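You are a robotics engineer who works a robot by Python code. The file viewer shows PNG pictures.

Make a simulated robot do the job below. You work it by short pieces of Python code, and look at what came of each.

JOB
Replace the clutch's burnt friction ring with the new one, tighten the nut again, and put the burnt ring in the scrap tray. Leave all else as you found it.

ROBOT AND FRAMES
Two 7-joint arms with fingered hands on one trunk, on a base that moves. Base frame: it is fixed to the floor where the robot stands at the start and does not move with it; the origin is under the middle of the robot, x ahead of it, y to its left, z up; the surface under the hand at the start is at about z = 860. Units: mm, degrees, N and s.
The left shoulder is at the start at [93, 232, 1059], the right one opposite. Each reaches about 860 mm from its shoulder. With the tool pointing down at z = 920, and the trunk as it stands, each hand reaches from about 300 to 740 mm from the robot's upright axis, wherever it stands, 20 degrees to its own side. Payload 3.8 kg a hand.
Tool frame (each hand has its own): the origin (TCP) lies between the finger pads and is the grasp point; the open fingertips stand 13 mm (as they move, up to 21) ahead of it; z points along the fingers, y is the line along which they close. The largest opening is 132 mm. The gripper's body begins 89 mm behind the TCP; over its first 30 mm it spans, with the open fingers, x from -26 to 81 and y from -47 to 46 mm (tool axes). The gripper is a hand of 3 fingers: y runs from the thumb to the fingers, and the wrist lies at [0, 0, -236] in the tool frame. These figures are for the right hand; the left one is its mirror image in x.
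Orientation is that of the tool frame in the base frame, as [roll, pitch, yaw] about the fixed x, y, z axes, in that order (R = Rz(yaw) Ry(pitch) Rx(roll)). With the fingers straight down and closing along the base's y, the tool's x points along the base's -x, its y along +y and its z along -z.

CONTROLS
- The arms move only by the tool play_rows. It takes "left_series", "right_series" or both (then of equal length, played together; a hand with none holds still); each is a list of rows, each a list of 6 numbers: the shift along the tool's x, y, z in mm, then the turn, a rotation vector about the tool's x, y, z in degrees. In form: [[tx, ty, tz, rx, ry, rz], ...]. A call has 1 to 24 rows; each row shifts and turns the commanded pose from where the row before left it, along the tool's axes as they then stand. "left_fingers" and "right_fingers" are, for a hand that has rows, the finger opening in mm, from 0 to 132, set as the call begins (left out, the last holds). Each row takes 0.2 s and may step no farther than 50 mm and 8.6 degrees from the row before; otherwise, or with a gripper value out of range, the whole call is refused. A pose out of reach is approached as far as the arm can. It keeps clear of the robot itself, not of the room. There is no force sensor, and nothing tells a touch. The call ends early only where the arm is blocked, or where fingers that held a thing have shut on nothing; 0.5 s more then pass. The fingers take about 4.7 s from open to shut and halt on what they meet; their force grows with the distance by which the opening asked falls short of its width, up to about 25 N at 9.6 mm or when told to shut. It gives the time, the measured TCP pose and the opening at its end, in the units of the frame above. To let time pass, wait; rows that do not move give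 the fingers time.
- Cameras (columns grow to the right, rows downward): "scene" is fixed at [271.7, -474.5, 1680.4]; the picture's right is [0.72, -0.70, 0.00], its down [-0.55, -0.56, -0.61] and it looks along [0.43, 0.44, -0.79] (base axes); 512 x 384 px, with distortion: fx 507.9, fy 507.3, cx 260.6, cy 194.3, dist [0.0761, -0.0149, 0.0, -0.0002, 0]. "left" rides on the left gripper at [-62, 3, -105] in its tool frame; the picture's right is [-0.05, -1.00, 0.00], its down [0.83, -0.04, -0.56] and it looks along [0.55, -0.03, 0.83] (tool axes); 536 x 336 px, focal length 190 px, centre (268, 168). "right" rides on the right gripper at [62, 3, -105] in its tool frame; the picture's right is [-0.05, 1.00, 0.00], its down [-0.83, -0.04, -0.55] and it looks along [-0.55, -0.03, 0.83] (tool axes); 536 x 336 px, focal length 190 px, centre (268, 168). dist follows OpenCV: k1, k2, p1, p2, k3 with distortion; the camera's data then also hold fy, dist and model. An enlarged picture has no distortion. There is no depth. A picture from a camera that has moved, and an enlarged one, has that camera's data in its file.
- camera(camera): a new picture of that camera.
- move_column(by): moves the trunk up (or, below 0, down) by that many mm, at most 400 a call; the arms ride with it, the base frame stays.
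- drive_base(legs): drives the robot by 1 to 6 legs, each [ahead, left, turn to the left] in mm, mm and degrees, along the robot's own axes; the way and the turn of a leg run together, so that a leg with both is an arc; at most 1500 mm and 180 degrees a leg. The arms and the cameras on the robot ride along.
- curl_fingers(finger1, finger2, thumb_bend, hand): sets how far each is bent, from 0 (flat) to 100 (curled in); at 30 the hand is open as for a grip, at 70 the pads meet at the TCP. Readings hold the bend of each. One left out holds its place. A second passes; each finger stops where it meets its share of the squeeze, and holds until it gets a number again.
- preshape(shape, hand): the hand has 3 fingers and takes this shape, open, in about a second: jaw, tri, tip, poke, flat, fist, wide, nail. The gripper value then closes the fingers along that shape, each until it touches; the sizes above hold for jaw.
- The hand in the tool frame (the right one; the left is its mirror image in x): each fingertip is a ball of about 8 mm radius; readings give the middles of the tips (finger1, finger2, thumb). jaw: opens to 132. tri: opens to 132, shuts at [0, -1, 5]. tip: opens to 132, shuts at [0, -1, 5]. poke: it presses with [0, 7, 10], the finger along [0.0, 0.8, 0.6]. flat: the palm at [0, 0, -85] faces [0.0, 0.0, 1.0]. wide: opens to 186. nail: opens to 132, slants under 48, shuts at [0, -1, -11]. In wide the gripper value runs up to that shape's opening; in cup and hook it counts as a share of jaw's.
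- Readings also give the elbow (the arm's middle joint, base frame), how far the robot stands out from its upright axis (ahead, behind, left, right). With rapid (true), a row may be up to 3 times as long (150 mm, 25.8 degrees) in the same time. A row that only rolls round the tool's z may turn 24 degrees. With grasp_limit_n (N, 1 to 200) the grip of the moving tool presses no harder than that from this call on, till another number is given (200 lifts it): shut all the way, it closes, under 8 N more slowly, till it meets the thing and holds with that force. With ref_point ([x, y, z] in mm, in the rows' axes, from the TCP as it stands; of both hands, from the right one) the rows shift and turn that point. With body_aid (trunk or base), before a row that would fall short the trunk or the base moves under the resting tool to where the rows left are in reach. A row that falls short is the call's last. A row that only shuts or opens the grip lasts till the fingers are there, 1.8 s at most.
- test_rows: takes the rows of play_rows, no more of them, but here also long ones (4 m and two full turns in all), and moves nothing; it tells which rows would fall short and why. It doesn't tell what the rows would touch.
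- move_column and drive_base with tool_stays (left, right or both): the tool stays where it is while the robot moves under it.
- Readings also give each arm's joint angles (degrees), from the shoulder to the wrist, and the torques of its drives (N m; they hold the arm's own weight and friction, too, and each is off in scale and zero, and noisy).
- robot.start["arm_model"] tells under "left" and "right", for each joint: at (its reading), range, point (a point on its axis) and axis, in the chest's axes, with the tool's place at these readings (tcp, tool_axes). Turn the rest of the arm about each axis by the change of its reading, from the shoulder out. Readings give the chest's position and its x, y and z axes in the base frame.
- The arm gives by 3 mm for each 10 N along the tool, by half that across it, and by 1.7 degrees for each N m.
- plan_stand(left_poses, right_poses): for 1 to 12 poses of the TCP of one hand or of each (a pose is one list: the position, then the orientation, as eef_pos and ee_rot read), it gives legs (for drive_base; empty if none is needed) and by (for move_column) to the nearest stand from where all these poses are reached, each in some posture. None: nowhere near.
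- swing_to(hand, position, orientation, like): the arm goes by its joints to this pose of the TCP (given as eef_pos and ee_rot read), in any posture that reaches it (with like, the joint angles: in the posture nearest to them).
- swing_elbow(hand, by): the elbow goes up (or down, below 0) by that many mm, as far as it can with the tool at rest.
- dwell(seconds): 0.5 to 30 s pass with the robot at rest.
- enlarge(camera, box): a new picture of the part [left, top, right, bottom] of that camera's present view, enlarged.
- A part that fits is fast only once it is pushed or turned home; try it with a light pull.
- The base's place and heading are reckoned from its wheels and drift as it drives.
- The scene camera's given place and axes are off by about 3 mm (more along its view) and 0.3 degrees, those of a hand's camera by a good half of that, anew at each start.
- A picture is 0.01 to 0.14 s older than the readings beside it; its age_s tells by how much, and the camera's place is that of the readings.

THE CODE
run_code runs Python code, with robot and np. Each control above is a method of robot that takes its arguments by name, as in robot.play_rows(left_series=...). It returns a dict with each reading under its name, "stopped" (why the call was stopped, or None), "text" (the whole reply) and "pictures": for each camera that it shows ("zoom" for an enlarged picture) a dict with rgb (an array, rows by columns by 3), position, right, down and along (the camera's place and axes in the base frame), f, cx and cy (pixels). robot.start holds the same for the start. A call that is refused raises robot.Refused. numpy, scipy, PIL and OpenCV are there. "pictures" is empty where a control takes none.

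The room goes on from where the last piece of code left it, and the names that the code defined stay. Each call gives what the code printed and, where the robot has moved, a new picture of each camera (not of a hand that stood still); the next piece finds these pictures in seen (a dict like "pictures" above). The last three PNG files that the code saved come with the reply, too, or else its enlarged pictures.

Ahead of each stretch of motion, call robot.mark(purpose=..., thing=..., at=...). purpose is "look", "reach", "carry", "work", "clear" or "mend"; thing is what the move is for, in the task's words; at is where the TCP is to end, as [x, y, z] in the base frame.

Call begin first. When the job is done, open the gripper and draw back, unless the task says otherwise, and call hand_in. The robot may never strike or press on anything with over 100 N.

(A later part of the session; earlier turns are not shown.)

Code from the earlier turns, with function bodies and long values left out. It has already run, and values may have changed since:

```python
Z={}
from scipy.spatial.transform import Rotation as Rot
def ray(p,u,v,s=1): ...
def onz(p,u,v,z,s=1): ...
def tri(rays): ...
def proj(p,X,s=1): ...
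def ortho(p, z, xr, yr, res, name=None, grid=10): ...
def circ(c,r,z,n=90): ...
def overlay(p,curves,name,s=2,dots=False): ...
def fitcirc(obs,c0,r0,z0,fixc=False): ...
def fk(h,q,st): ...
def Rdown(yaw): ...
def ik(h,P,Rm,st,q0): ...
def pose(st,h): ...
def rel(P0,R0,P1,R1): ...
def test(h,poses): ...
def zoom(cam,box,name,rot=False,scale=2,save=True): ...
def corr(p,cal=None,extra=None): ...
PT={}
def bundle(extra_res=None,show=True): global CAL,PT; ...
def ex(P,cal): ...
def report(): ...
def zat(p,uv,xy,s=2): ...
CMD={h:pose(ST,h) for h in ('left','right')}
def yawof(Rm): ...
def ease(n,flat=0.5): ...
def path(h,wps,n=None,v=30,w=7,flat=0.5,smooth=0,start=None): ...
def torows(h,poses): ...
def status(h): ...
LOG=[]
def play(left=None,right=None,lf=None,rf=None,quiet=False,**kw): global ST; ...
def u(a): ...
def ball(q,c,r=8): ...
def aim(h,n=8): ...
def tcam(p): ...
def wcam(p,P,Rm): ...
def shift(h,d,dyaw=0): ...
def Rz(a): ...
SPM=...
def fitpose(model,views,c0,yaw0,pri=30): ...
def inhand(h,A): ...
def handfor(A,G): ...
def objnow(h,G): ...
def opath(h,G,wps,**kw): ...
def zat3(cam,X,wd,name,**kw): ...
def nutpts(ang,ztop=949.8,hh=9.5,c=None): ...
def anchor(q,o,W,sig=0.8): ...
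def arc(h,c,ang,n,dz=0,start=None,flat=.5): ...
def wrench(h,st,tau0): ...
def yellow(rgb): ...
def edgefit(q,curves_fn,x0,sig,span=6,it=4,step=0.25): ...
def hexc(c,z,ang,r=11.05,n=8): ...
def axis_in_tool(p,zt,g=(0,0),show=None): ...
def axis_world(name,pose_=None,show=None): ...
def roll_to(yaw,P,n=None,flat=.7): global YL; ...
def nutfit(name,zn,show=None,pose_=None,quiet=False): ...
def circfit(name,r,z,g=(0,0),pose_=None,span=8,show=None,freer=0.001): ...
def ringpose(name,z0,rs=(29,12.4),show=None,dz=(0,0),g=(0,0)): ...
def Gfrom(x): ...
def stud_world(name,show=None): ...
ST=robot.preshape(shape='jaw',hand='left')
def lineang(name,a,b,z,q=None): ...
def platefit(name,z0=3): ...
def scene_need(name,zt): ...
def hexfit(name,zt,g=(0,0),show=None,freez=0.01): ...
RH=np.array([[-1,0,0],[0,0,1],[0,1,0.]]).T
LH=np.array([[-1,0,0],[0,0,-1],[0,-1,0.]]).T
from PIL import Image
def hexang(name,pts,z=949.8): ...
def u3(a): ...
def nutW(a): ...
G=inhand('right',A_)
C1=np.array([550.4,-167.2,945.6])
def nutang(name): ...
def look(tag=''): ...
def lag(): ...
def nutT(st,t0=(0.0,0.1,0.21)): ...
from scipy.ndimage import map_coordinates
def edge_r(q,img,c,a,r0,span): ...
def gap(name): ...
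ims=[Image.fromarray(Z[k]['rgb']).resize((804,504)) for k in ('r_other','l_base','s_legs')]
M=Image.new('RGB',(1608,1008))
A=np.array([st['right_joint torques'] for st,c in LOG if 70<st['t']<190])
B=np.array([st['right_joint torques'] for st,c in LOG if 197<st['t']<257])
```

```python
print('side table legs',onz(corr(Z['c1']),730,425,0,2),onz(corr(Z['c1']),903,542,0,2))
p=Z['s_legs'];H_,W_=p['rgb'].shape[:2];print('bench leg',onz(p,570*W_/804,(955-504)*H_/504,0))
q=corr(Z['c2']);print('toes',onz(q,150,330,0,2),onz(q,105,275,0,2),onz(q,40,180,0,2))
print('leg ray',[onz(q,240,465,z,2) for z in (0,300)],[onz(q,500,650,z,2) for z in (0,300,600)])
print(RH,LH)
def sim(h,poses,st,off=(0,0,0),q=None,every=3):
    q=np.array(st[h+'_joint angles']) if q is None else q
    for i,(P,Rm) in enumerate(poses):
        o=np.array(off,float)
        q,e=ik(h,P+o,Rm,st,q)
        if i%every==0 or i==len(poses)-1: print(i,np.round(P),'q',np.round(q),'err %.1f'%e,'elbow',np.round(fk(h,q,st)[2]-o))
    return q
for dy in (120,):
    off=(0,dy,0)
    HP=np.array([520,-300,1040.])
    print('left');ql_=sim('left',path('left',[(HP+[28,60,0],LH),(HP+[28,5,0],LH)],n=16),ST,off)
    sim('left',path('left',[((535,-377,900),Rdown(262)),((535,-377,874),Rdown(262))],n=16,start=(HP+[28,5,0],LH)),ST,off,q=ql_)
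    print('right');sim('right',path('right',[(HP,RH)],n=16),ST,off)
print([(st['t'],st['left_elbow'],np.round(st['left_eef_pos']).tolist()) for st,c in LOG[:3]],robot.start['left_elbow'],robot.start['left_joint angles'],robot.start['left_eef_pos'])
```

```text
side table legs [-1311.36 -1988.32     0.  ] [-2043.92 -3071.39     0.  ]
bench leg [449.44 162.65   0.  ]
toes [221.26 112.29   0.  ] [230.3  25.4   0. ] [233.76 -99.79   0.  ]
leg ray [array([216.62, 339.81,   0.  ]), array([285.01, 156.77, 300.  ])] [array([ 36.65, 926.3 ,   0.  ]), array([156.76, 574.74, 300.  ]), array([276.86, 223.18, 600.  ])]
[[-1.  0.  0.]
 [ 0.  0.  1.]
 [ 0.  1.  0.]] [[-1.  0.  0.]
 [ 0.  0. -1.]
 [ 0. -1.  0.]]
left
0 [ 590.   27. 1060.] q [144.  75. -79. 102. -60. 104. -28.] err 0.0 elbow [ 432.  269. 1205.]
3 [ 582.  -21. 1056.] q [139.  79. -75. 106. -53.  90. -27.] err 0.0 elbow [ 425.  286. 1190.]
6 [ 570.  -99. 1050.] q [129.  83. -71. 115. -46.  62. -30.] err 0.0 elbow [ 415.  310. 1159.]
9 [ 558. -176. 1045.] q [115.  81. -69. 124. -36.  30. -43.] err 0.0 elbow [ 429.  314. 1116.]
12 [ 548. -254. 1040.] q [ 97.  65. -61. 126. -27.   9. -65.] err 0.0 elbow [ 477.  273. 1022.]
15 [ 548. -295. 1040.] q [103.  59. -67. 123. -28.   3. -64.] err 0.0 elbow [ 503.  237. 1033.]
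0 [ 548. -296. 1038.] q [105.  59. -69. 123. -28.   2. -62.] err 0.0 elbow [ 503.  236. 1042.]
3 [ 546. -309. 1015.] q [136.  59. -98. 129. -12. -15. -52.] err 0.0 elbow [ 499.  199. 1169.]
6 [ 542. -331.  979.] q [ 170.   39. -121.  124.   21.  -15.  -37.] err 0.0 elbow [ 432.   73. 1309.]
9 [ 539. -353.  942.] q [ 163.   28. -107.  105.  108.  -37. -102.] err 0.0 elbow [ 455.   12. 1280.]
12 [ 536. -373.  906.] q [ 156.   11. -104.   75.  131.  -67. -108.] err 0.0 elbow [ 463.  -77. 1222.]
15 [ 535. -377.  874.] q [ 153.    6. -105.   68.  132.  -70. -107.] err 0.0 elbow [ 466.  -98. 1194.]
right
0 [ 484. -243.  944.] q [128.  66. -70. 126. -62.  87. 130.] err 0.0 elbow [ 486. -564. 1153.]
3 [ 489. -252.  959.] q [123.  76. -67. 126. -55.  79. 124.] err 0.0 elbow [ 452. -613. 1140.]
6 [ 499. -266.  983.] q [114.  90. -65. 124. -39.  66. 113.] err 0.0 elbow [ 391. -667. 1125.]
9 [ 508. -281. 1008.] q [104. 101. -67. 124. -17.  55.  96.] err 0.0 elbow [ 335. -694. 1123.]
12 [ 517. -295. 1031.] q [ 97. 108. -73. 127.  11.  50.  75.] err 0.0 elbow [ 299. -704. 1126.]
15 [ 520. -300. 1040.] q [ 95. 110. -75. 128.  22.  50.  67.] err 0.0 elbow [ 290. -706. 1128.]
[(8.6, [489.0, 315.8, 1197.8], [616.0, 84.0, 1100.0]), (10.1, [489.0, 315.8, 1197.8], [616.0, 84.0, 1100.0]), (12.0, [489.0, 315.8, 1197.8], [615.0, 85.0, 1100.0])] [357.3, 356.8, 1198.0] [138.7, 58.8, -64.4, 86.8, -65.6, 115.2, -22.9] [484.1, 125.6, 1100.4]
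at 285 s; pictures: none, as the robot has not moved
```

```python
off=(0,130,0)
for a in (25,45):
    HP=np.array([520,-330,1035.]);Ra=Rz(a)
    LP=HP+Ra@[28,5,0]
    print('== left',a);ql_=sim('left',path('left',[(HP+Ra@[28,45,0],Ra@LH),(LP,Ra@LH)],n=16),ST,off,every=5)
    sim('left',path('left',[((535,-377,900),Rdown(262)),((535,-377,874),Rdown(262))],n=16,start=(LP,Ra@LH)),ST,off,q=ql_)
    print('right');sim('right',path('right',[(HP,Ra@RH)],n=16),ST,off,every=5)
```

```text
== left 25
0 [ 589.   26. 1060.] q [143.  77. -79. 102. -60. 104. -29.] err 0.0 elbow [ 427.  265. 1204.]
5 [ 567.  -83. 1051.] q [135.  85. -71. 120. -57.  68. -14.] err 0.0 elbow [ 403.  302. 1176.]
10 [ 537. -224. 1039.] q [  92.   66.  -41.  144. -125.   44.   42.] err 0.1 elbow [ 468.  273. 1016.]
15 [ 543. -314. 1035.] q [  52.  -22.  -14.  137. -152.   83.  -22.] err 0.0 elbow [307. -94. 769.]
0 [ 543. -314. 1034.] q [  52.  -22.  -14.  137. -153.   83.  -20.] err 0.0 elbow [309. -93. 769.]
3 [ 542. -325. 1011.] q [  65.   -9.  -24.  136. -164.   94.   11.] err 0.0 elbow [385. -52. 786.]
6 [ 540. -342.  975.] q [  84.   -5.  -31.  125. -161.  115.   42.] err 0.0 elbow [457. -63. 859.]
9 [ 537. -358.  940.] q [ 106.    4.  -41.  104. -129.  115.   75.] err 0.0 elbow [516. -54. 968.]
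12 [ 535. -374.  905.] q [ 115.   -1.  -46.   75. -112.  115.   81.] err 0.0 elbow [ 506.  -95. 1014.]
15 [ 535. -377.  874.] q [ 114.   -2.  -48.   71. -112.  114.   81.] err 0.0 elbow [ 501. -100. 1002.]
right
0 [ 484. -243.  944.] q [129.  64. -70. 125. -62.  86. 131.] err 0.0 elbow [ 492. -564. 1153.]
5 [ 496. -271.  974.] q [118.  80. -67. 118. -42.  78. 112.] err 0.0 elbow [ 437. -643. 1126.]
10 [ 511. -308. 1012.] q [103.  91. -69. 109. -11.  76.  89.] err 0.0 elbow [ 386. -686. 1101.]
15 [ 520. -330. 1035.] q [ 95.  94. -71. 107.   8.  78.  79.] err 0.0 elbow [ 368. -697. 1089.]
== left 45
0 [ 589.   26. 1060.] q [143.  77. -79. 102. -60. 104. -29.] err 0.0 elbow [ 427.  265. 1204.]
5 [ 560.  -83. 1051.] q [137.  86. -71. 126. -64.  67.  -1.] err 0.0 elbow [ 395.  305. 1181.]
10 [ 523. -223. 1039.] q [  80.    2.   -9.  144. -146.  115.   12.] err 33.4 elbow [466. -14. 843.]
15 [ 536. -307. 1035.] q [  40.  -23.  -24.  141. -164.   72.  -23.] err 33.6 elbow [254. -91. 754.]
0 [ 536. -307. 1034.] q [  41.  -23.  -23.  141. -164.   73.  -23.] err 35.5 elbow [257. -91. 755.]
3 [ 536. -319. 1011.] q [ 166.   31. -109.  140. -155.   73.  141.] err 0.0 elbow [ 448.   16. 1291.]
6 [ 536. -338.  975.] q [ 163.   30.  -99.  125. -118.   59.  122.] err 0.0 elbow [ 455.   12. 1283.]
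9 [ 535. -357.  939.] q [155.  24. -93. 103. -85.  63.  97.] err 0.0 elbow [ 480.  -20. 1242.]
12 [ 535. -374.  905.] q [147.  12. -91.  75. -64.  77.  80.] err 0.0 elbow [ 491.  -74. 1184.]
15 [ 535. -377.  874.] q [144.   9. -92.  71. -63.  78.  79.] err 0.0 elbow [ 495.  -85. 1161.]
right
0 [ 484. -243.  944.] q [129.  64. -70. 125. -62.  87. 131.] err 0.0 elbow [ 492. -564. 1153.]
5 [ 496. -271.  974.] q [119.  76. -68. 114. -41.  84. 108.] err 0.0 elbow [ 456. -625. 1125.]
10 [ 511. -308. 1012.] q [107.  80. -70.  99. -13.  91.  89.] err 0.0 elbow [ 438. -650. 1089.]
15 [ 520. -330. 1035.] q [100.  79. -71.  93.   3.  97.  84.] err 0.0 elbow [ 435. -656. 1064.]
at 285 s; pictures: none, as the robot has not moved
```

```python
r=robot.test_rows(left_series=[[0,0,-10,0,0,0]]);print({k:v for k,v in r.items() if k!='pictures'})
def simq(h,poses,st,off,q=None):
    q=np.array(st[h+'_joint angles']) if q is None else q;Q=[];E=[];er=0;o=np.array(off,float)
    for P,Rm in poses:
        q,e=ik(h,P+o,Rm,st,q);Q.append(q);E.append(fk(h,q,st)[2]-o);er=max(er,e)
    return np.array(Q),np.array(E),er
import time;t0=time.time()
for dy,hy,a in [(0,-340,0),(0,-370,15),(0,-370,25),(130,-400,0),(130,-400,15),(130,-380,-20),(0,-300,-25)]:
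    off=(0,dy,0);HP=np.array([520,hy,1050.]);Ra=Rz(a);LP=HP+Ra@[28,5,0]
    Q,E,er=simq('left',path('left',[(HP+Ra@[28,45,0],Ra@LH),(LP,Ra@LH)],n=10),ST,off)
    Q2,E2,er2=simq('right',path('right',[(HP,Ra@RH)],n=6),ST,off)
    print(dy,hy,a,'L q',np.round(Q[-1]),'min q6 %.0f max q4 %.0f'%(Q[:,5].min(),Q[:,3].max()),'el',np.round(E[-1]),'%.1f'%er,'| R q',np.round(Q2[-1]),np.round(E2[-1]),'%.1f'%er2)
print(time.time()-t0)
```

```text
{'stopped': None, 'text': 'every row is in reach\nleft fingertips at the last pose, as now bent (base frame): [[602.0, 51.0, 1065.0], [578.0, 50.0, 1066.0], [590.0, 6.0, 1067.0]]', 'every row is in reach': '', 'left fingertips at the last pose, as now bent (base frame)': [[602.0, 51.0, 1065.0], [578.0, 50.0, 1066.0], [590.0, 6.0, 1067.0]]}
0 -340 0 L q [ 104.   26.  -59.  102. -117.   16.   15.] min q6 16 max q4 113 el [541. 191. 977.] 0.0 | R q [107. 120. -94. 107.  16.  82.  71.] [ 234. -590. 1138.] 0.0
0 -370 15 L q [ 103.   19.  -59.  108. -164.   35.   57.] min q6 35 max q4 121 el [534. 152. 961.] 0.0 | R q [103. 109. -90.  91.  13. 101.  74.] [ 292. -586. 1125.] 0.0
0 -370 25 L q [  73.  -13.  -33.  110. -164.   58.    6.] min q6 46 max q4 126 el [400.  43. 817.] 8.3 | R q [102. 103. -86.  85.  10. 110.  75.] [ 327. -579. 1113.] 0.0
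130 -400 0 L q [119.  45. -81. 113. -56.  -7. -31.] min q6 -7 max q4 121 el [ 538.  139. 1081.] 0.0 | R q [102. 118. -87. 118.  19.  69.  70.] [ 247. -718. 1140.] 0.0
130 -400 15 L q [  97.   35.  -55.  124. -158.   35.   55.] min q6 29 max q4 133 el [529. 120. 955.] 0.0 | R q [ 99. 107. -80. 107.  13.  82.  75.] [ 304. -714. 1122.] 0.0
130 -380 -20 L q [106.  38. -63.  95. -21.  33. -74.] min q6 33 max q4 104 el [ 541.  120. 1009.] 0.0 | R q [113. 130. -98. 136.  25.  44.  64.] [ 176. -715. 1137.] 0.0
0 -300 -25 L q [106.  25. -58.  81. -29.  42. -70.] min q6 42 max q4 95 el [543. 181. 990.] 0.0 | R q [ 121.  137. -105.  132.   18.   48.   71.] [ 137. -581. 1120.] 0.0
2.412290573120117
at 285 s; pictures: scene
```

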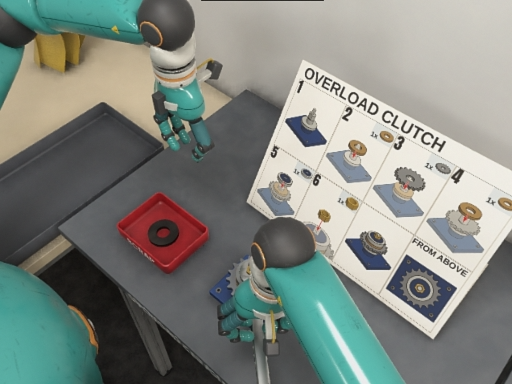

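```python
a_=hexang('b2',[(493,299),(584,292),(603,360),(530,426),(445,431),(428,370)],z=949.4)
Rp=arc('right',C1,2.6,2)
P1,R1=Rp[-1]
Rp+=path('right',[(P1-30*u3(37.8),R1),(P1-42*u3(37.8)+[0,0,22],R1)],n=8,smooth=.3,start=Rp[-1])
print(np.round([p[0]-P1 for p in Rp],1))
robot.mark(purpose='clear',thing='nut',at=[float(v) for v in Rp[-1][0]])
ok=play(right=Rp)
X=objnow('right',G)[0]
p=zat3('right',X,110,'b1')
p=zat3('left',X+15*u3(38),130,'b2')
p=zat3('right',CMD['right'][0],260,'b4')
```

```text
centre [ 550.9  -165.86  949.4 ] r 11.146020610729499 ang 38.12822875832583
[[ -1.7   1.5   0. ]
 [  0.    0.    0. ]
 [ -1.8  -1.4   0. ]
 [ -7.3  -5.6   0. ]
 [-14.5 -11.2   0. ]
 [-21.2 -16.4   1.3]
 [-26.1 -20.3   6.1]
 [-29.7 -23.   13.9]
 [-32.3 -25.1  20. ]
 [-33.2 -25.7  22. ]]
right t 287.4 pos [ 453.7 -271.5  964.4] yaw 233.6 | err [ 0.14 -0.87 -0.48] [ 0.05  0.12 -0.21] | w 11.0 stop None
   tips [[12.4, 13.9, -10.2], [-11.3, 14.4, -10.3], [0.4, -16.5, -11.0]] bend [72.0, 72.0, 56.0] 
   q [125.1, 97.5, -66.0, 135.4, -53.1, 93.6, 106.5] tau [7.05, 1.96, 5.5, -2.32, 0.17, 0.05, 0.15]
at 287 s; pictures: scene, right, b1.png, b2.png, b4.png
```

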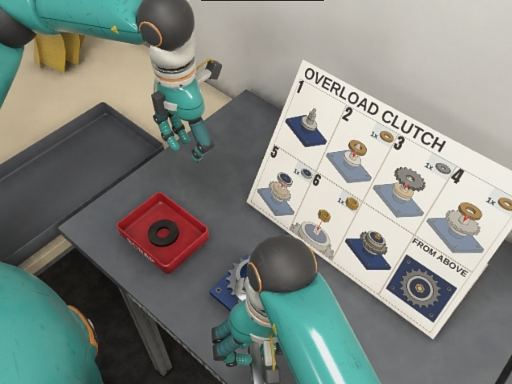

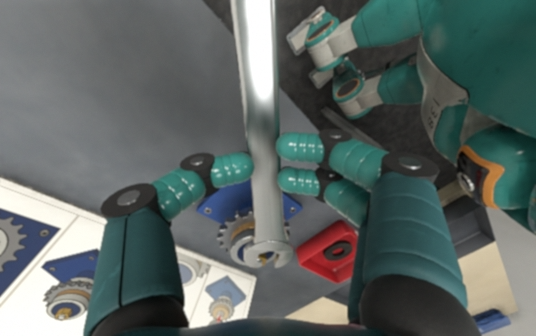

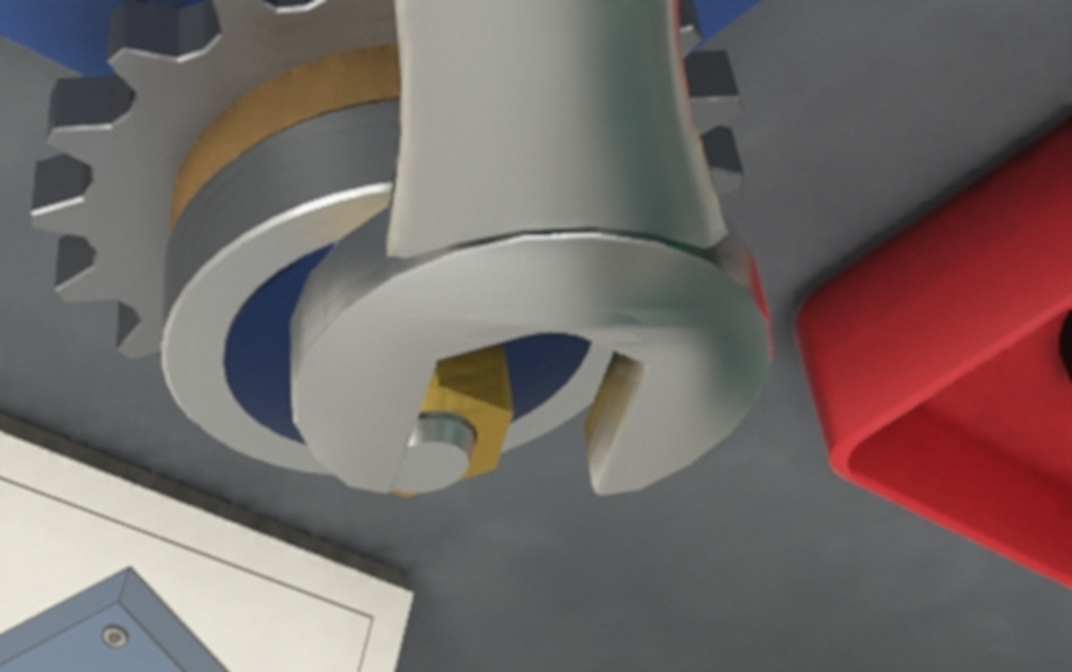

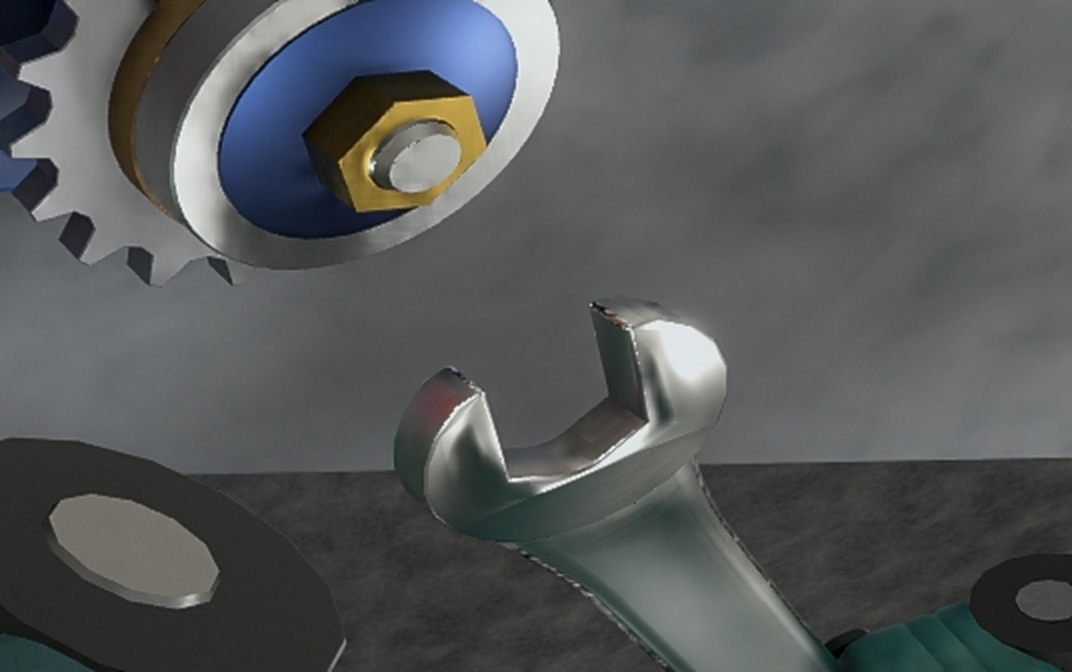

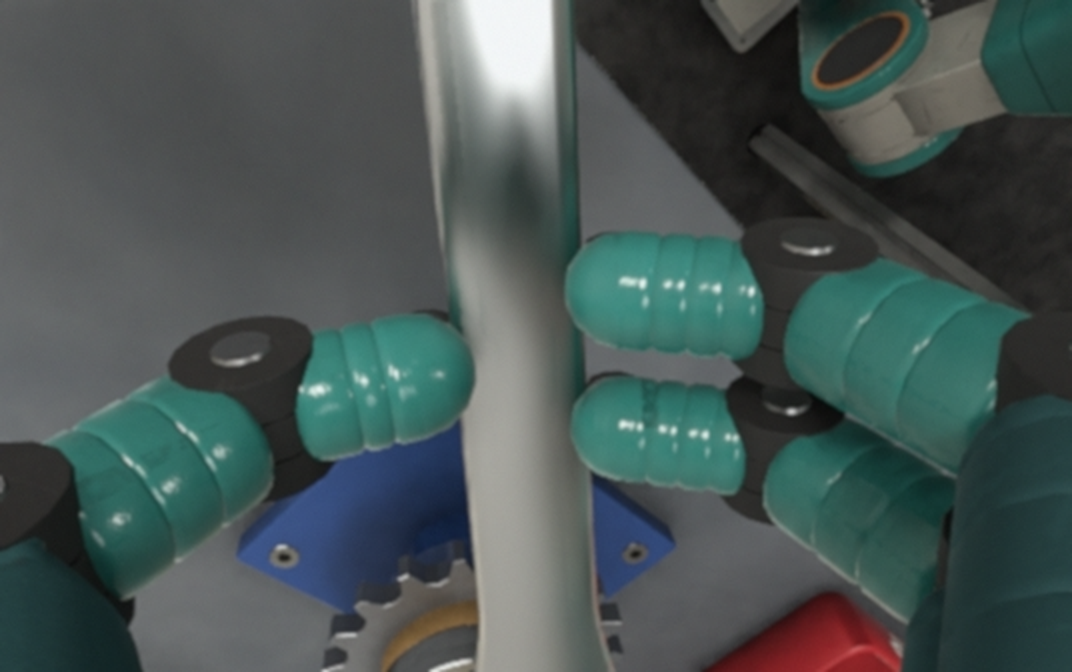

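```python
hexang('b2',[(392,102),(470,96),(486,152),(432,203),(357,212),(339,163)],z=949.4)
ql=anchor(corr(Z['b2']),{'n0':(392,102),'n5':(470,96),'n2':(357,212),'n1':(339,163)},{k:v-[0,0,.4] for k,v in nutW(38).items()},sig=2)
qr=wcam(Z['b1'],*CMD['right'])
A_=fitpose(SPM,[(ql,{'j1':(635,330),'j2':(648,419),'j3':(597,460),'j4':(508,478),'j5':(483,393),'j2b':(610,396),'j1b':(590,304)}),
 (qr,{'j1':(392,490),'j2':(438,360),'j4':(646,364),'j5':(597,493),'j5b':(585,425),'j4b':(614,351)})],objnow('right',G)[0],38)
print(objnow('right',G)[0]);G=inhand('right',A_);print(G)
b0=ST['robot x, y, heading']
robot.mark(purpose='mend',thing='spanner',at=[454,-411,965])
ST=robot.drive_base(legs=[[0,-140,0]]);print(ST['text'])
b1=ST['robot x, y, heading']
for h in ('left','right'):
    CMD[h]=(CMD[h][0],Rz(b1[2]-b0[2])@CMD[h][1]);CMD[h]=(aim(h).mean(0),CMD[h][1]);print(h,CMD[h][0])
```

```text
centre [ 551.03 -165.87  949.4 ] r 10.99411680454117 ang 40.07809970356075
anchor [ 0.18 -0.18  1.42] [ 4.  1.  1.  1. -4.  0. -2. -2.]
pos [ 516.37 -194.42  968.66] rpy [ 0.96 -0.1  38.15] res 55.7
[ 516.26 -193.67  967.2 ]
(array([-98.61,  -5.2 ,  -3.96]), array([[-0.96, -0.27,  0.  ],
       [-0.27,  0.96,  0.12],
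       [-0.03,  0.12, -0.99]]))
t: 289.6
left_eef_pos: [590.0, -111.8, 1059.9]
left_ee_rot: [179.7, 0.4, -179.8]
left_width: 27.5
left_shape: jaw
left_bend: [62.0, 62.0, 61.0]
left_fingertips: [[-12.3, 22.1, 6.3], [12.4, 21.4, 5.1], [0.3, -23.4, 3.7]]
left_joint angles: [145.6, 56.4, -78.2, 94.7, -59.9, 101.5, -16.7]
left_joint torques: [15.44, 3.92, 3.8, -2.2, 0.12, -0.11, 0.19]
left_elbow: [479.0, 156.6, 1222.7]
right_eef_pos: [454.7, -411.0, 963.3]
right_ee_rot: [172.2, 0.3, -126.2]
right_width: 11.0
right_shape: nail
right_bend: [72.0, 72.0, 56.0]
right_fingertips: [[12.4, 13.9, -10.2], [-11.3, 14.4, -10.3], [0.4, -16.5, -11.0]]
right_joint angles: [125.0, 97.4, -66.1, 135.3, -53.2, 93.6, 106.5]
right_joint torques: [7.35, 1.85, 5.32, -2.01, 0.15, -0.07, 0.19]
right_elbow: [354.3, -695.6, 1154.3]
trunk travel left (down, up): [-347.0, 135.0]
robot x, y, heading: [128.7, -182.6, 0.4]
stands out: [545.0, 280.0, 399.0, 581.0]
chest position: [179.7, -183.1, 1046.4]
chest axes: [[0.8716, 0.0059, -0.4902], [-0.0065, 1.0, 0.0005], [0.4902, 0.0027, 0.8716]]
left [ 590.19 -110.74 1060.41]
right [ 454.87 -410.5   964.61]
at 290 s; pictures: scene, right, left
```

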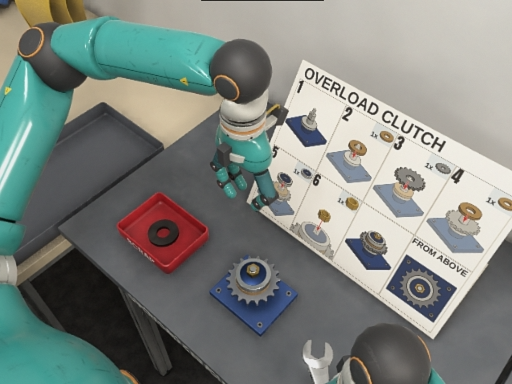

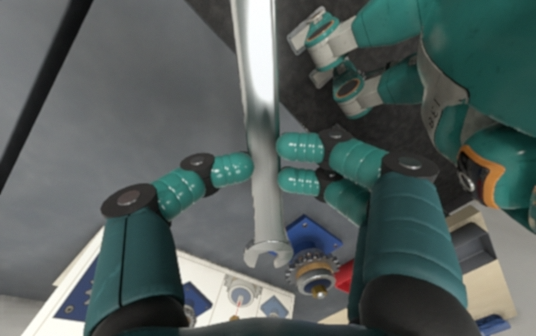

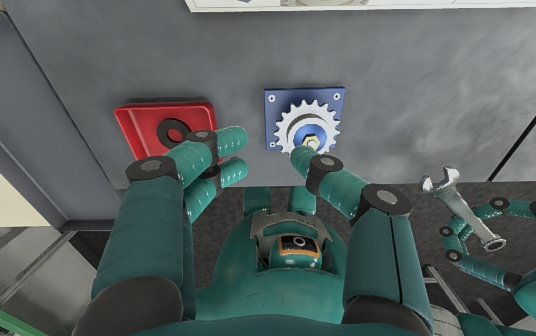

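```python
zat3('scene',C1,60,'d1');gap('d1')
zat3('left',(550,-167,872),130,'d2')
RS=Rz(15.37)
GS=(G[0]+G[1]@RS@[-98.35,3.07,0],G[1]@RS);print(GS)
a=-15;HP=np.array([535,-385,1045.]);Ra=Rz(a);Rs=Ra@np.array([[1,0,0],[0,0,1],[0,-1,0.]]).T
Rp=path('right',[handfor((HP,Rs),GS)],n=21)
Lpre=(HP+Rs@[29,0,-40],Ra@LH)
Lp=path('left',[Lpre],n=21)
print(np.abs(torows('right',Rp)).max(0),np.linalg.norm(np.array(torows('right',Rp))[:,3:],axis=1).max(),np.abs(torows('left',Lp)).max(0))
print(robot.test_rows(left_series=torows('left',Lp),right_series=torows('right',Rp))['text'])
ql_=sim('left',Lp,ST);sim('left',path('left',[((535,-377,900),Rdown(262)),((535,-377,874),Rdown(262))],n=21,start=Lpre),ST,q=ql_)
sim('right',Rp,ST)
```

```text
d1 ang 39.4 nut [ 550.39 -167.27] stud [ 550.53 -167.1 ] r 5.00 stud above nut 2.889
(array([-0.28, -1.65, -3.48]), array([[-1.  , -0.01,  0.  ],
       [-0.01,  0.99,  0.12],
       [-0.  ,  0.12, -0.99]]))
[6.58 4.6  5.08 4.88 3.79 2.93] 6.833408780061817 [ 2.22 14.79 14.75  5.67  0.75  0.75]
every row is in reach
left fingertips at the last pose, as now bent (base frame): [[584.0, -363.0, 1022.0], [561.0, -355.0, 1023.0], [573.0, -358.0, 1067.0]]
right fingertips at the last pose, as now bent (base frame): [[521.0, -391.0, 1060.0], [544.0, -397.0, 1060.0], [533.0, -391.0, 1030.0]]
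0 [ 590. -112. 1060.] q [145.  57. -78.  95. -59. 101. -17.] err 0.0 elbow [ 482.  159. 1223.]
3 [ 589. -134. 1059.] q [143.  58. -75.  96. -58.  95. -18.] err 0.0 elbow [ 484.  168. 1213.]
6 [ 586. -178. 1056.] q [136.  60. -71.  98. -54.  81. -20.] err 0.0 elbow [ 489.  185. 1187.]
9 [ 582. -225. 1053.] q [128.  61. -67. 101. -51.  66. -25.] err 0.0 elbow [ 497.  198. 1151.]
12 [ 579. -271. 1050.] q [118.  59. -63. 104. -46.  50. -34.] err 0.0 elbow [ 509.  198. 1106.]
15 [ 576. -317. 1047.] q [108.  52. -59. 103. -39.  38. -49.] err 0.0 elbow [ 523.  180. 1045.]
18 [ 574. -348. 1045.] q [100.  44. -56. 100. -33.  34. -63.] err 0.0 elbow [527. 153. 993.]
20 [ 573. -354. 1045.] q [ 99.  42. -55.  99. -32.  33. -65.] err 0.0 elbow [528. 147. 983.]
0 [ 573. -354. 1044.] q [ 99.  43. -56. 100. -32.  32. -64.] err 0.0 elbow [527. 148. 985.]
3 [ 569. -356. 1030.] q [106.  48. -64. 107. -43.  22. -43.] err 0.0 elbow [ 528.  164. 1025.]
6 [ 562. -361. 1003.] q [130.  52. -88. 116. -93.  12.  35.] err 0.0 elbow [ 520.  150. 1146.]
9 [ 555. -365.  974.] q [141.  45. -91. 115. -98.  30.  67.] err 0.0 elbow [ 514.  101. 1195.]
12 [ 547. -370.  945.] q [148.  34. -92. 105. -81.  48.  74.] err 0.0 elbow [ 506.   32. 1218.]
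15 [ 539. -374.  916.] q [149.  20. -93.  87. -66.  67.  77.] err 0.0 elbow [ 498.  -43. 1207.]
18 [ 535. -377.  887.] q [147.  11. -94.  74. -60.  76.  79.] err 0.0 elbow [ 492.  -87. 1181.]
20 [ 535. -377.  874.] q [146.  11. -95.  74. -61.  75.  79.] err 0.0 elbow [ 494.  -88. 1174.]
0 [ 455. -410.  965.] q [125.  98. -66. 135. -53.  93. 106.] err 0.0 elbow [ 352. -699. 1153.]
3 [ 463. -408.  973.] q [123. 102. -67. 132. -49.  89. 102.] err 0.0 elbow [ 330. -708. 1150.]
6 [ 477. -403.  988.] q [119. 109. -71. 126. -38.  80.  95.] err 0.0 elbow [ 293. -720. 1145.]
9 [ 493. -397. 1003.] q [115. 115. -76. 123. -24.  71.  88.] err 0.0 elbow [ 263. -726. 1143.]
12 [ 508. -392. 1019.] q [112. 119. -84. 123.  -6.  62.  78.] err 0.0 elbow [ 242. -728. 1142.]
15 [ 523. -386. 1035.] q [110. 121. -92. 126.  14.  55.  65.] err 0.0 elbow [ 230. -729. 1140.]
18 [ 534. -382. 1045.] q [109. 121. -98. 130.  30.  52.  54.] err 0.0 elbow [ 228. -729. 1138.]
20 [ 536. -382. 1047.] q [109. 121. -99. 131.  34.  52.  52.] err 0.0 elbow [ 228. -729. 1137.]
at 290 s; pictures: scene, d1.png, d2.png
```

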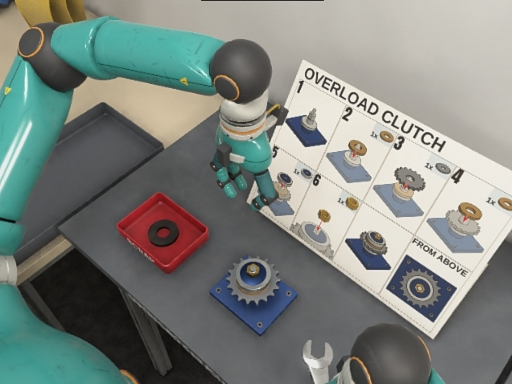

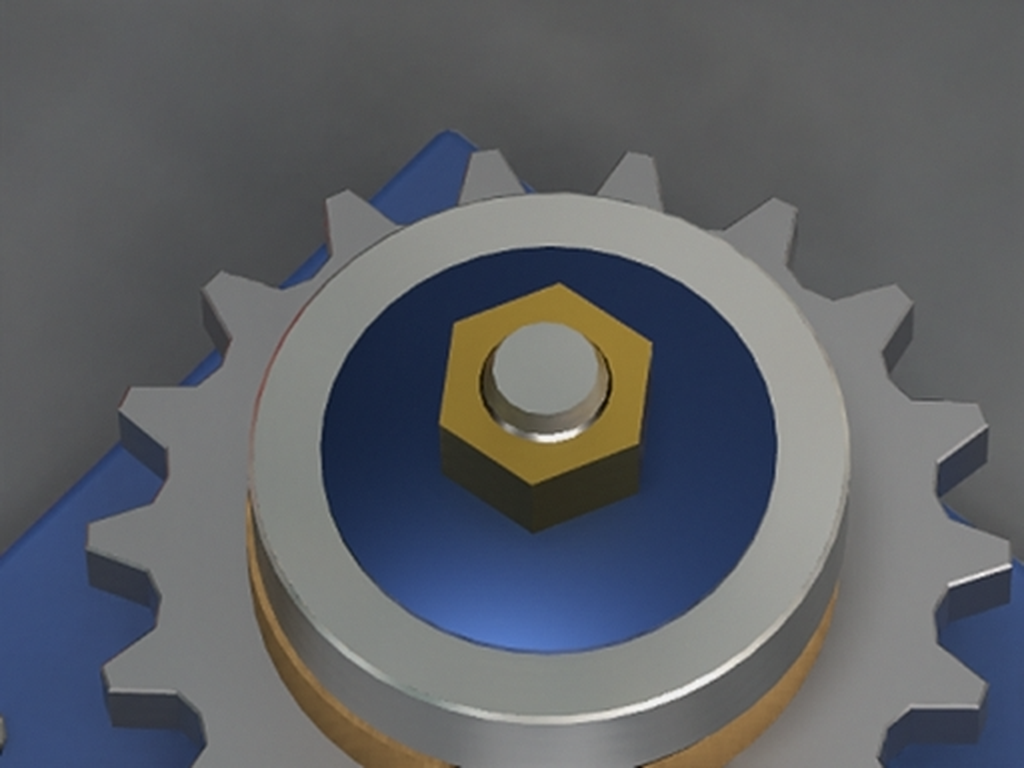

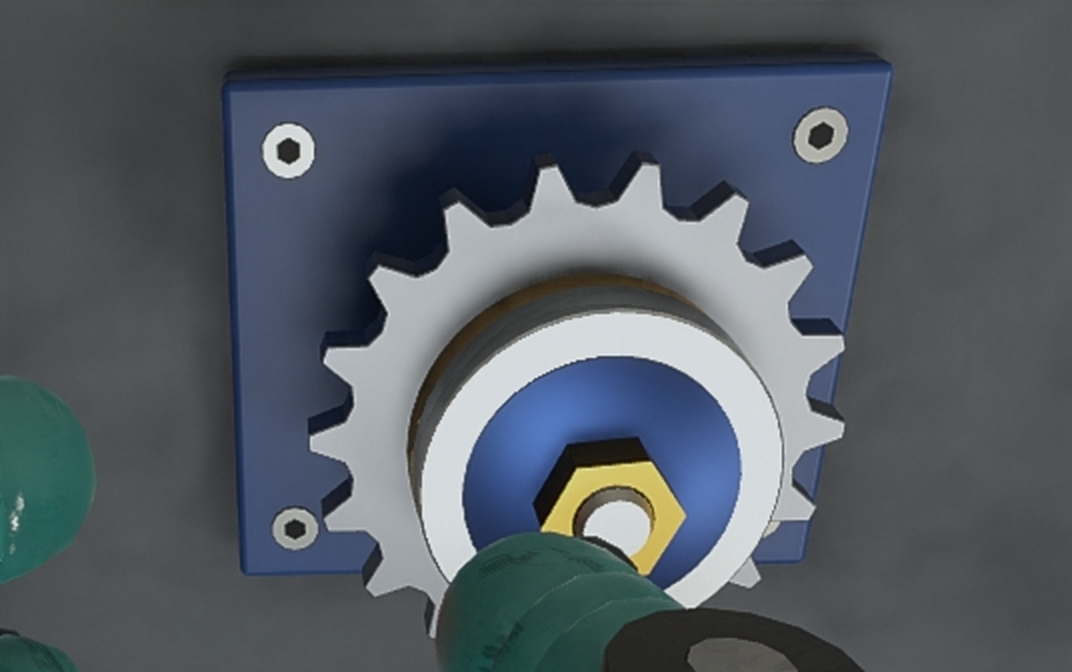

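```python
q=wcam(Z['d2'],*CMD['left'])
ODO=np.mean([onz(q,*uv,871.7,2)-PT[k] for k,uv in (('D',(288,151)),('C',(820,135)),('A',(295,528)))],0);print('seen minus old',ODO)
Rend=Rp[-1]
robot.mark(purpose='mend',thing='spanner',at=[float(v) for v in Lpre[0]])
ok=play(left=Lp[:12],right=Rp[:12],lf=34)
print(ST['left_elbow'],ST['right_elbow'])
if ok and min(ST['left_elbow'][2],ST['right_elbow'][2])>1070:
    ok=play(left=Lp[12:16],right=Rp[12:16]);print(ST['left_elbow'],ST['right_elbow'])
    if ok and min(ST['left_elbow'][2],ST['right_elbow'][2])>1030:
        ok=play(left=Lp[16:],right=Rp[16:]);print(ST['left_elbow'],ST['right_elbow'])
```

```text
seen minus old [-1.16  0.3   0.04]
left t 292.3 pos [ 583.6 -254.6 1051.2] yaw 171.0 | err [ 3.43  0.84 -0.04] [ 0.2  -0.65  0.03] | w 33.5 stop None
   tips [[-11.9, 25.0, 5.6], [12.3, 24.8, 5.8], [0.4, -26.3, 3.6]] bend [60.0, 60.0, 60.0] 
   q [120.2, 59.1, -61.7, 102.9, -50.2, 56.9, -29.4] tau [16.37, 5.7, 4.75, -1.37, 0.66, -0.79, 0.14]
right t 292.3 pos [ 504.1 -393.7 1013.7] yaw 191.9 | err [ 1.2  -0.29  0.02] [-0.07  0.29 -0.18] | w 11.0 stop None
   tips [[12.4, 13.9, -10.2], [-11.3, 14.4, -10.3], [0.4, -16.5, -11.0]] bend [72.0, 72.0, 56.0] 
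   q [109.2, 117.6, -77.6, 121.9, -11.7, 64.8, 81.5] tau [5.08, 4.35, 6.42, -1.17, 1.07, -0.09, 0.24]
[506.9, 197.6, 1111.5] [247.3, -729.2, 1142.6]
left t 293.6 pos [ 575.3 -318.4 1048.5] yaw 167.2 | err [-0.61 -1.26  1.17] [ 0.29 -0.34  0.21] | w 33.5 stop None
   tips [[-11.9, 25.0, 5.6], [12.3, 24.8, 5.8], [0.4, -26.3, 3.6]] bend [60.0, 60.0, 60.0] 
   q [104.2, 49.6, -53.6, 102.8, -46.8, 40.9, -43.4] tau [16.97, 6.99, 4.77, 0.28, 0.62, -0.74, 0.24]
right t 293.6 pos [ 523.7 -387.4 1035.2] yaw 173.7 | err [ 0.33 -1.28  0.6 ] [ 0.2   0.26 -0.23] | w 11.0 stop None
   tips [[12.4, 13.9, -10.2], [-11.3, 14.4, -10.3], [0.4, -16.5, -11.0]] bend [72.0, 72.0, 56.0] 
   q [106.3, 120.9, -88.9, 125.8, 15.7, 55.3, 64.9] tau [3.76, 4.79, 6.34, -0.74, 1.05, 0.53, 0.13]
[524.5, 174.0, 1024.5] [230.4, -727.9, 1142.7]
at 294 s; pictures: scene, right, left
```

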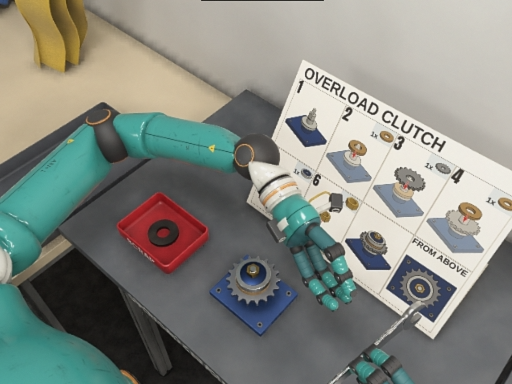

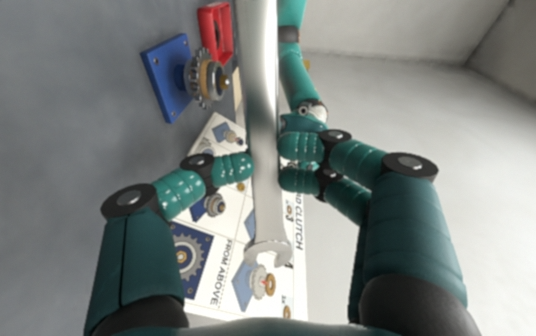

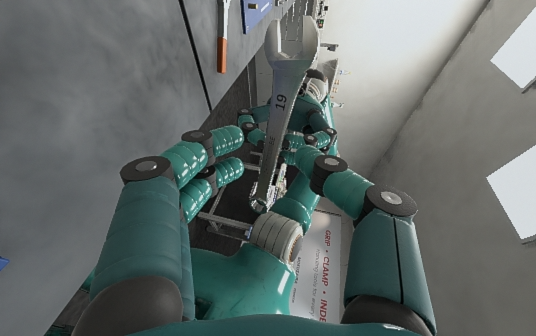

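```python
Tl=Rot.from_euler('x',12,degrees=True).as_matrix()
HP=np.array([535,-385,1060.]);Rs=Ra@Tl@np.array([[1,0,0],[0,0,1],[0,-1,0.]]).T
Lpre=(HP+Rs@[29,0,-32],Ra@Tl@LH);print(Lpre[1][:,2],CMD['left'][1][:,2])
Rp=path('right',[handfor((HP,Rs),GS)],n=8);Lp=path('left',[Lpre],n=8)
t=robot.test_rows(left_series=torows('left',Lp),right_series=torows('right',Rp))['text'];print(t)
if t.startswith('every') and Lpre[1][2,2]<0:
    robot.mark(purpose='mend',thing='spanner',at=[float(v) for v in Lpre[0]])
    ok=play(left=Lp,right=Rp);print(ST['left_elbow'],ST['right_elbow'])
    X=objnow('right',G)[0]
    p=zat3('right',X,110,'e1')
    p=zoom('left',[100,0,436,210],'e2')
    p=zat3('scene',(X+HP)/2,130,'e3')
```

```text
[-0.25 -0.94 -0.21] [-0.23 -0.95 -0.23]
every row is in reach
left fingertips at the last pose, as now bent (base frame): [[583.0, -366.0, 1040.0], [560.0, -359.0, 1040.0], [569.0, -372.0, 1090.0]]
right fingertips at the last pose, as now bent (base frame): [[520.0, -393.0, 1073.0], [544.0, -400.0, 1073.0], [534.0, -388.0, 1044.0]]
left t 295.8 pos [ 572.8 -364.  1065.7] yaw 165.2 | err [ 1.69 -1.73 -0.95] [ 0.21 -0.37  0.2 ] | w 33.5 stop None
   tips [[-11.9, 25.0, 5.6], [12.3, 24.8, 5.8], [0.4, -26.3, 3.6]] bend [60.0, 60.0, 60.0] 
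   q [108.5, 42.7, -55.4, 97.3, -46.7, 39.6, -44.8] tau [18.38, 6.38, 4.97, -0.03, 0.72, -0.63, 0.18]
right t 295.8 pos [ 534.9 -382.9 1062. ] yaw 164.9 | err [-0.53 -0.64 -0.69] [ 0.09 -0.13 -0.07] | w 11.1 stop None
   tips [[12.4, 13.9, -10.2], [-11.3, 14.4, -10.3], [0.4, -16.5, -11.0]] bend [72.0, 72.0, 56.0] 
   q [105.0, 116.5, -101.2, 130.4, 46.2, 60.6, 37.9] tau [4.69, 5.61, 6.2, -0.12, 0.73, 1.06, 0.32]
[536.9, 130.5, 1031.5] [253.4, -730.0, 1130.3]
at 296 s; pictures: scene, right, left, e1.png, e2.png, e3.png
```

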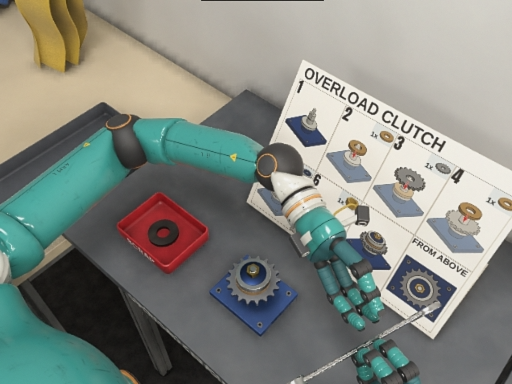

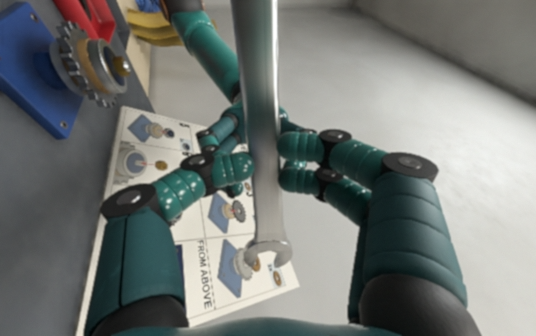

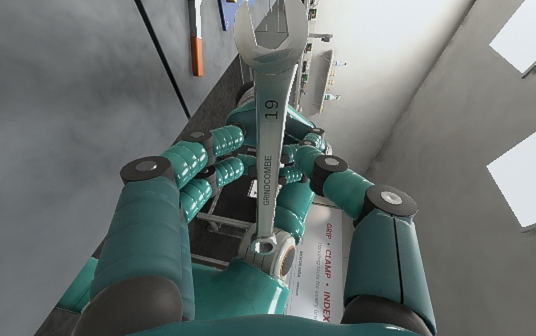

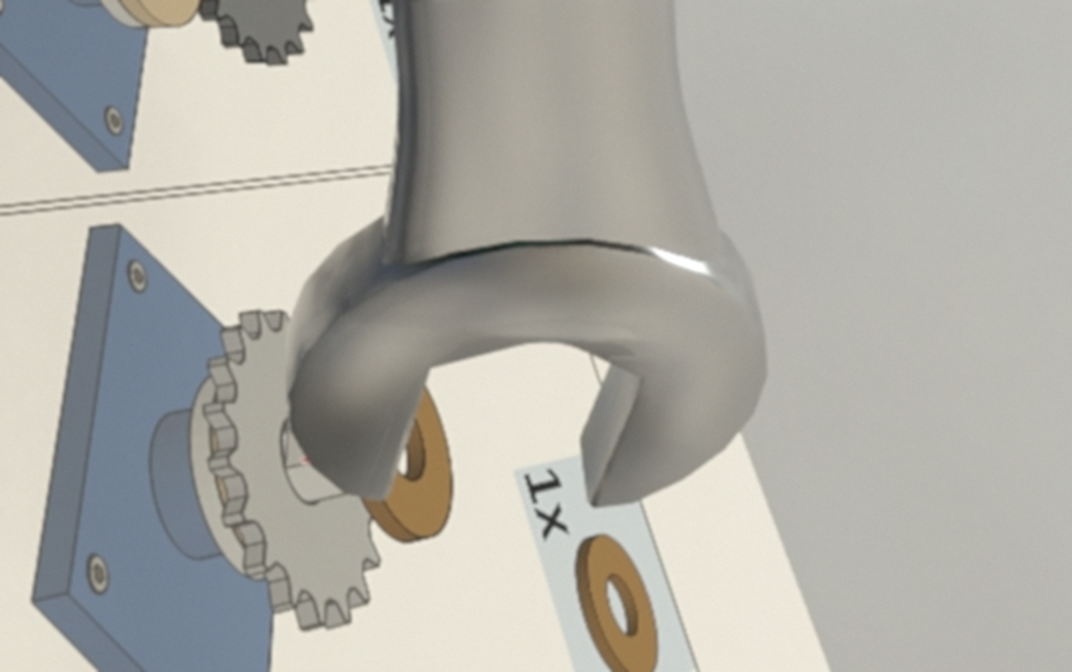

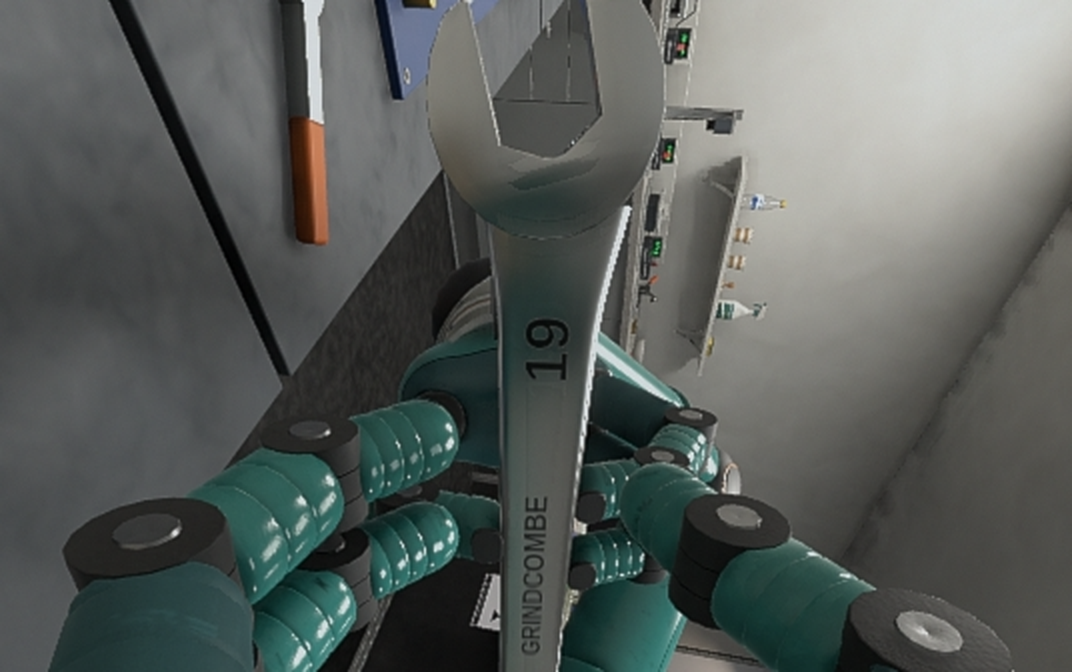

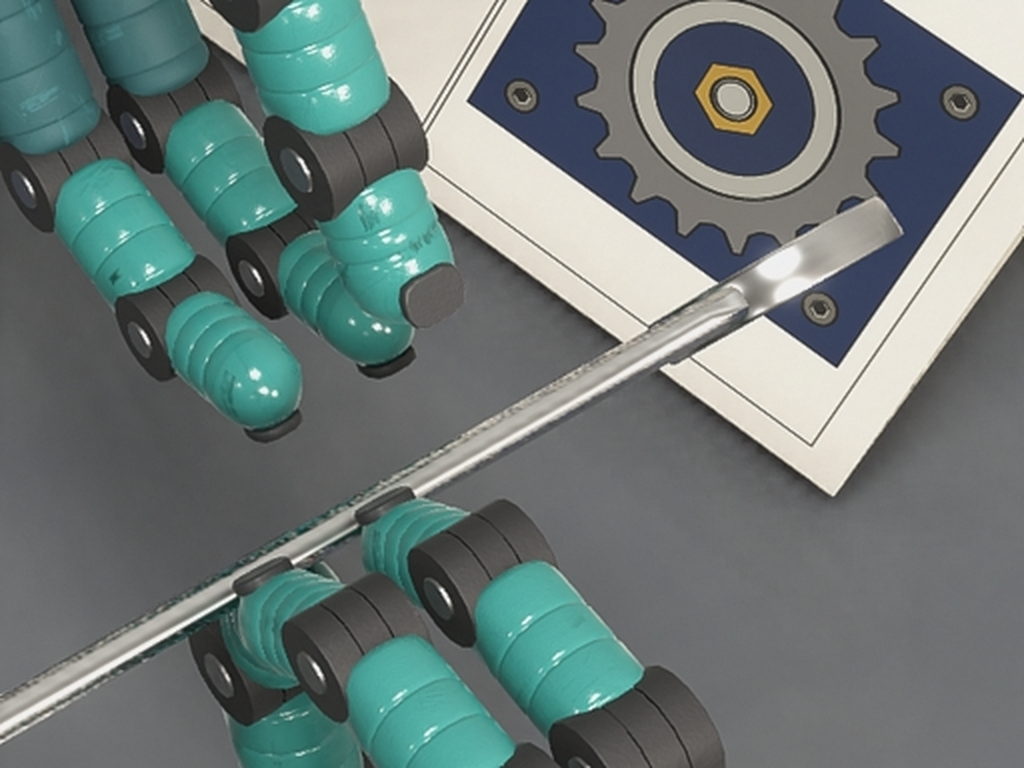

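```python
p=zoom('left',[185,0,355,106],'e4')
p=zoom('left',[170,140,370,266],'e5')
qs=corr(Z['e3']);PL,RL=CMD['left']
def onplane(q,uv,P0,n):
    o,d=ray(q,*uv,2);return o+d*((P0-o)@n)/(d@n)
for nm,uv,y in [('A',(256,385),24.8),('B',(368,320),25),('th',(399,276),-26.3),('s',(500,432),0),('s',(100,662),0),('s',(620,362),0)]:
    print(nm,RL.T@(onplane(qs,uv,PL+RL@[0,y,0],RL[:,1])-PL))
```

```text
A [10.62 24.8   7.98]
B [-12.8   25.     7.69]
th [ -0.05 -26.3    7.67]
s [-11.63   0.    34.34]
s [65.94  0.   34.08]
s [-36.12  -0.    34.29]
at 296 s; pictures: e4.png, e5.png
```

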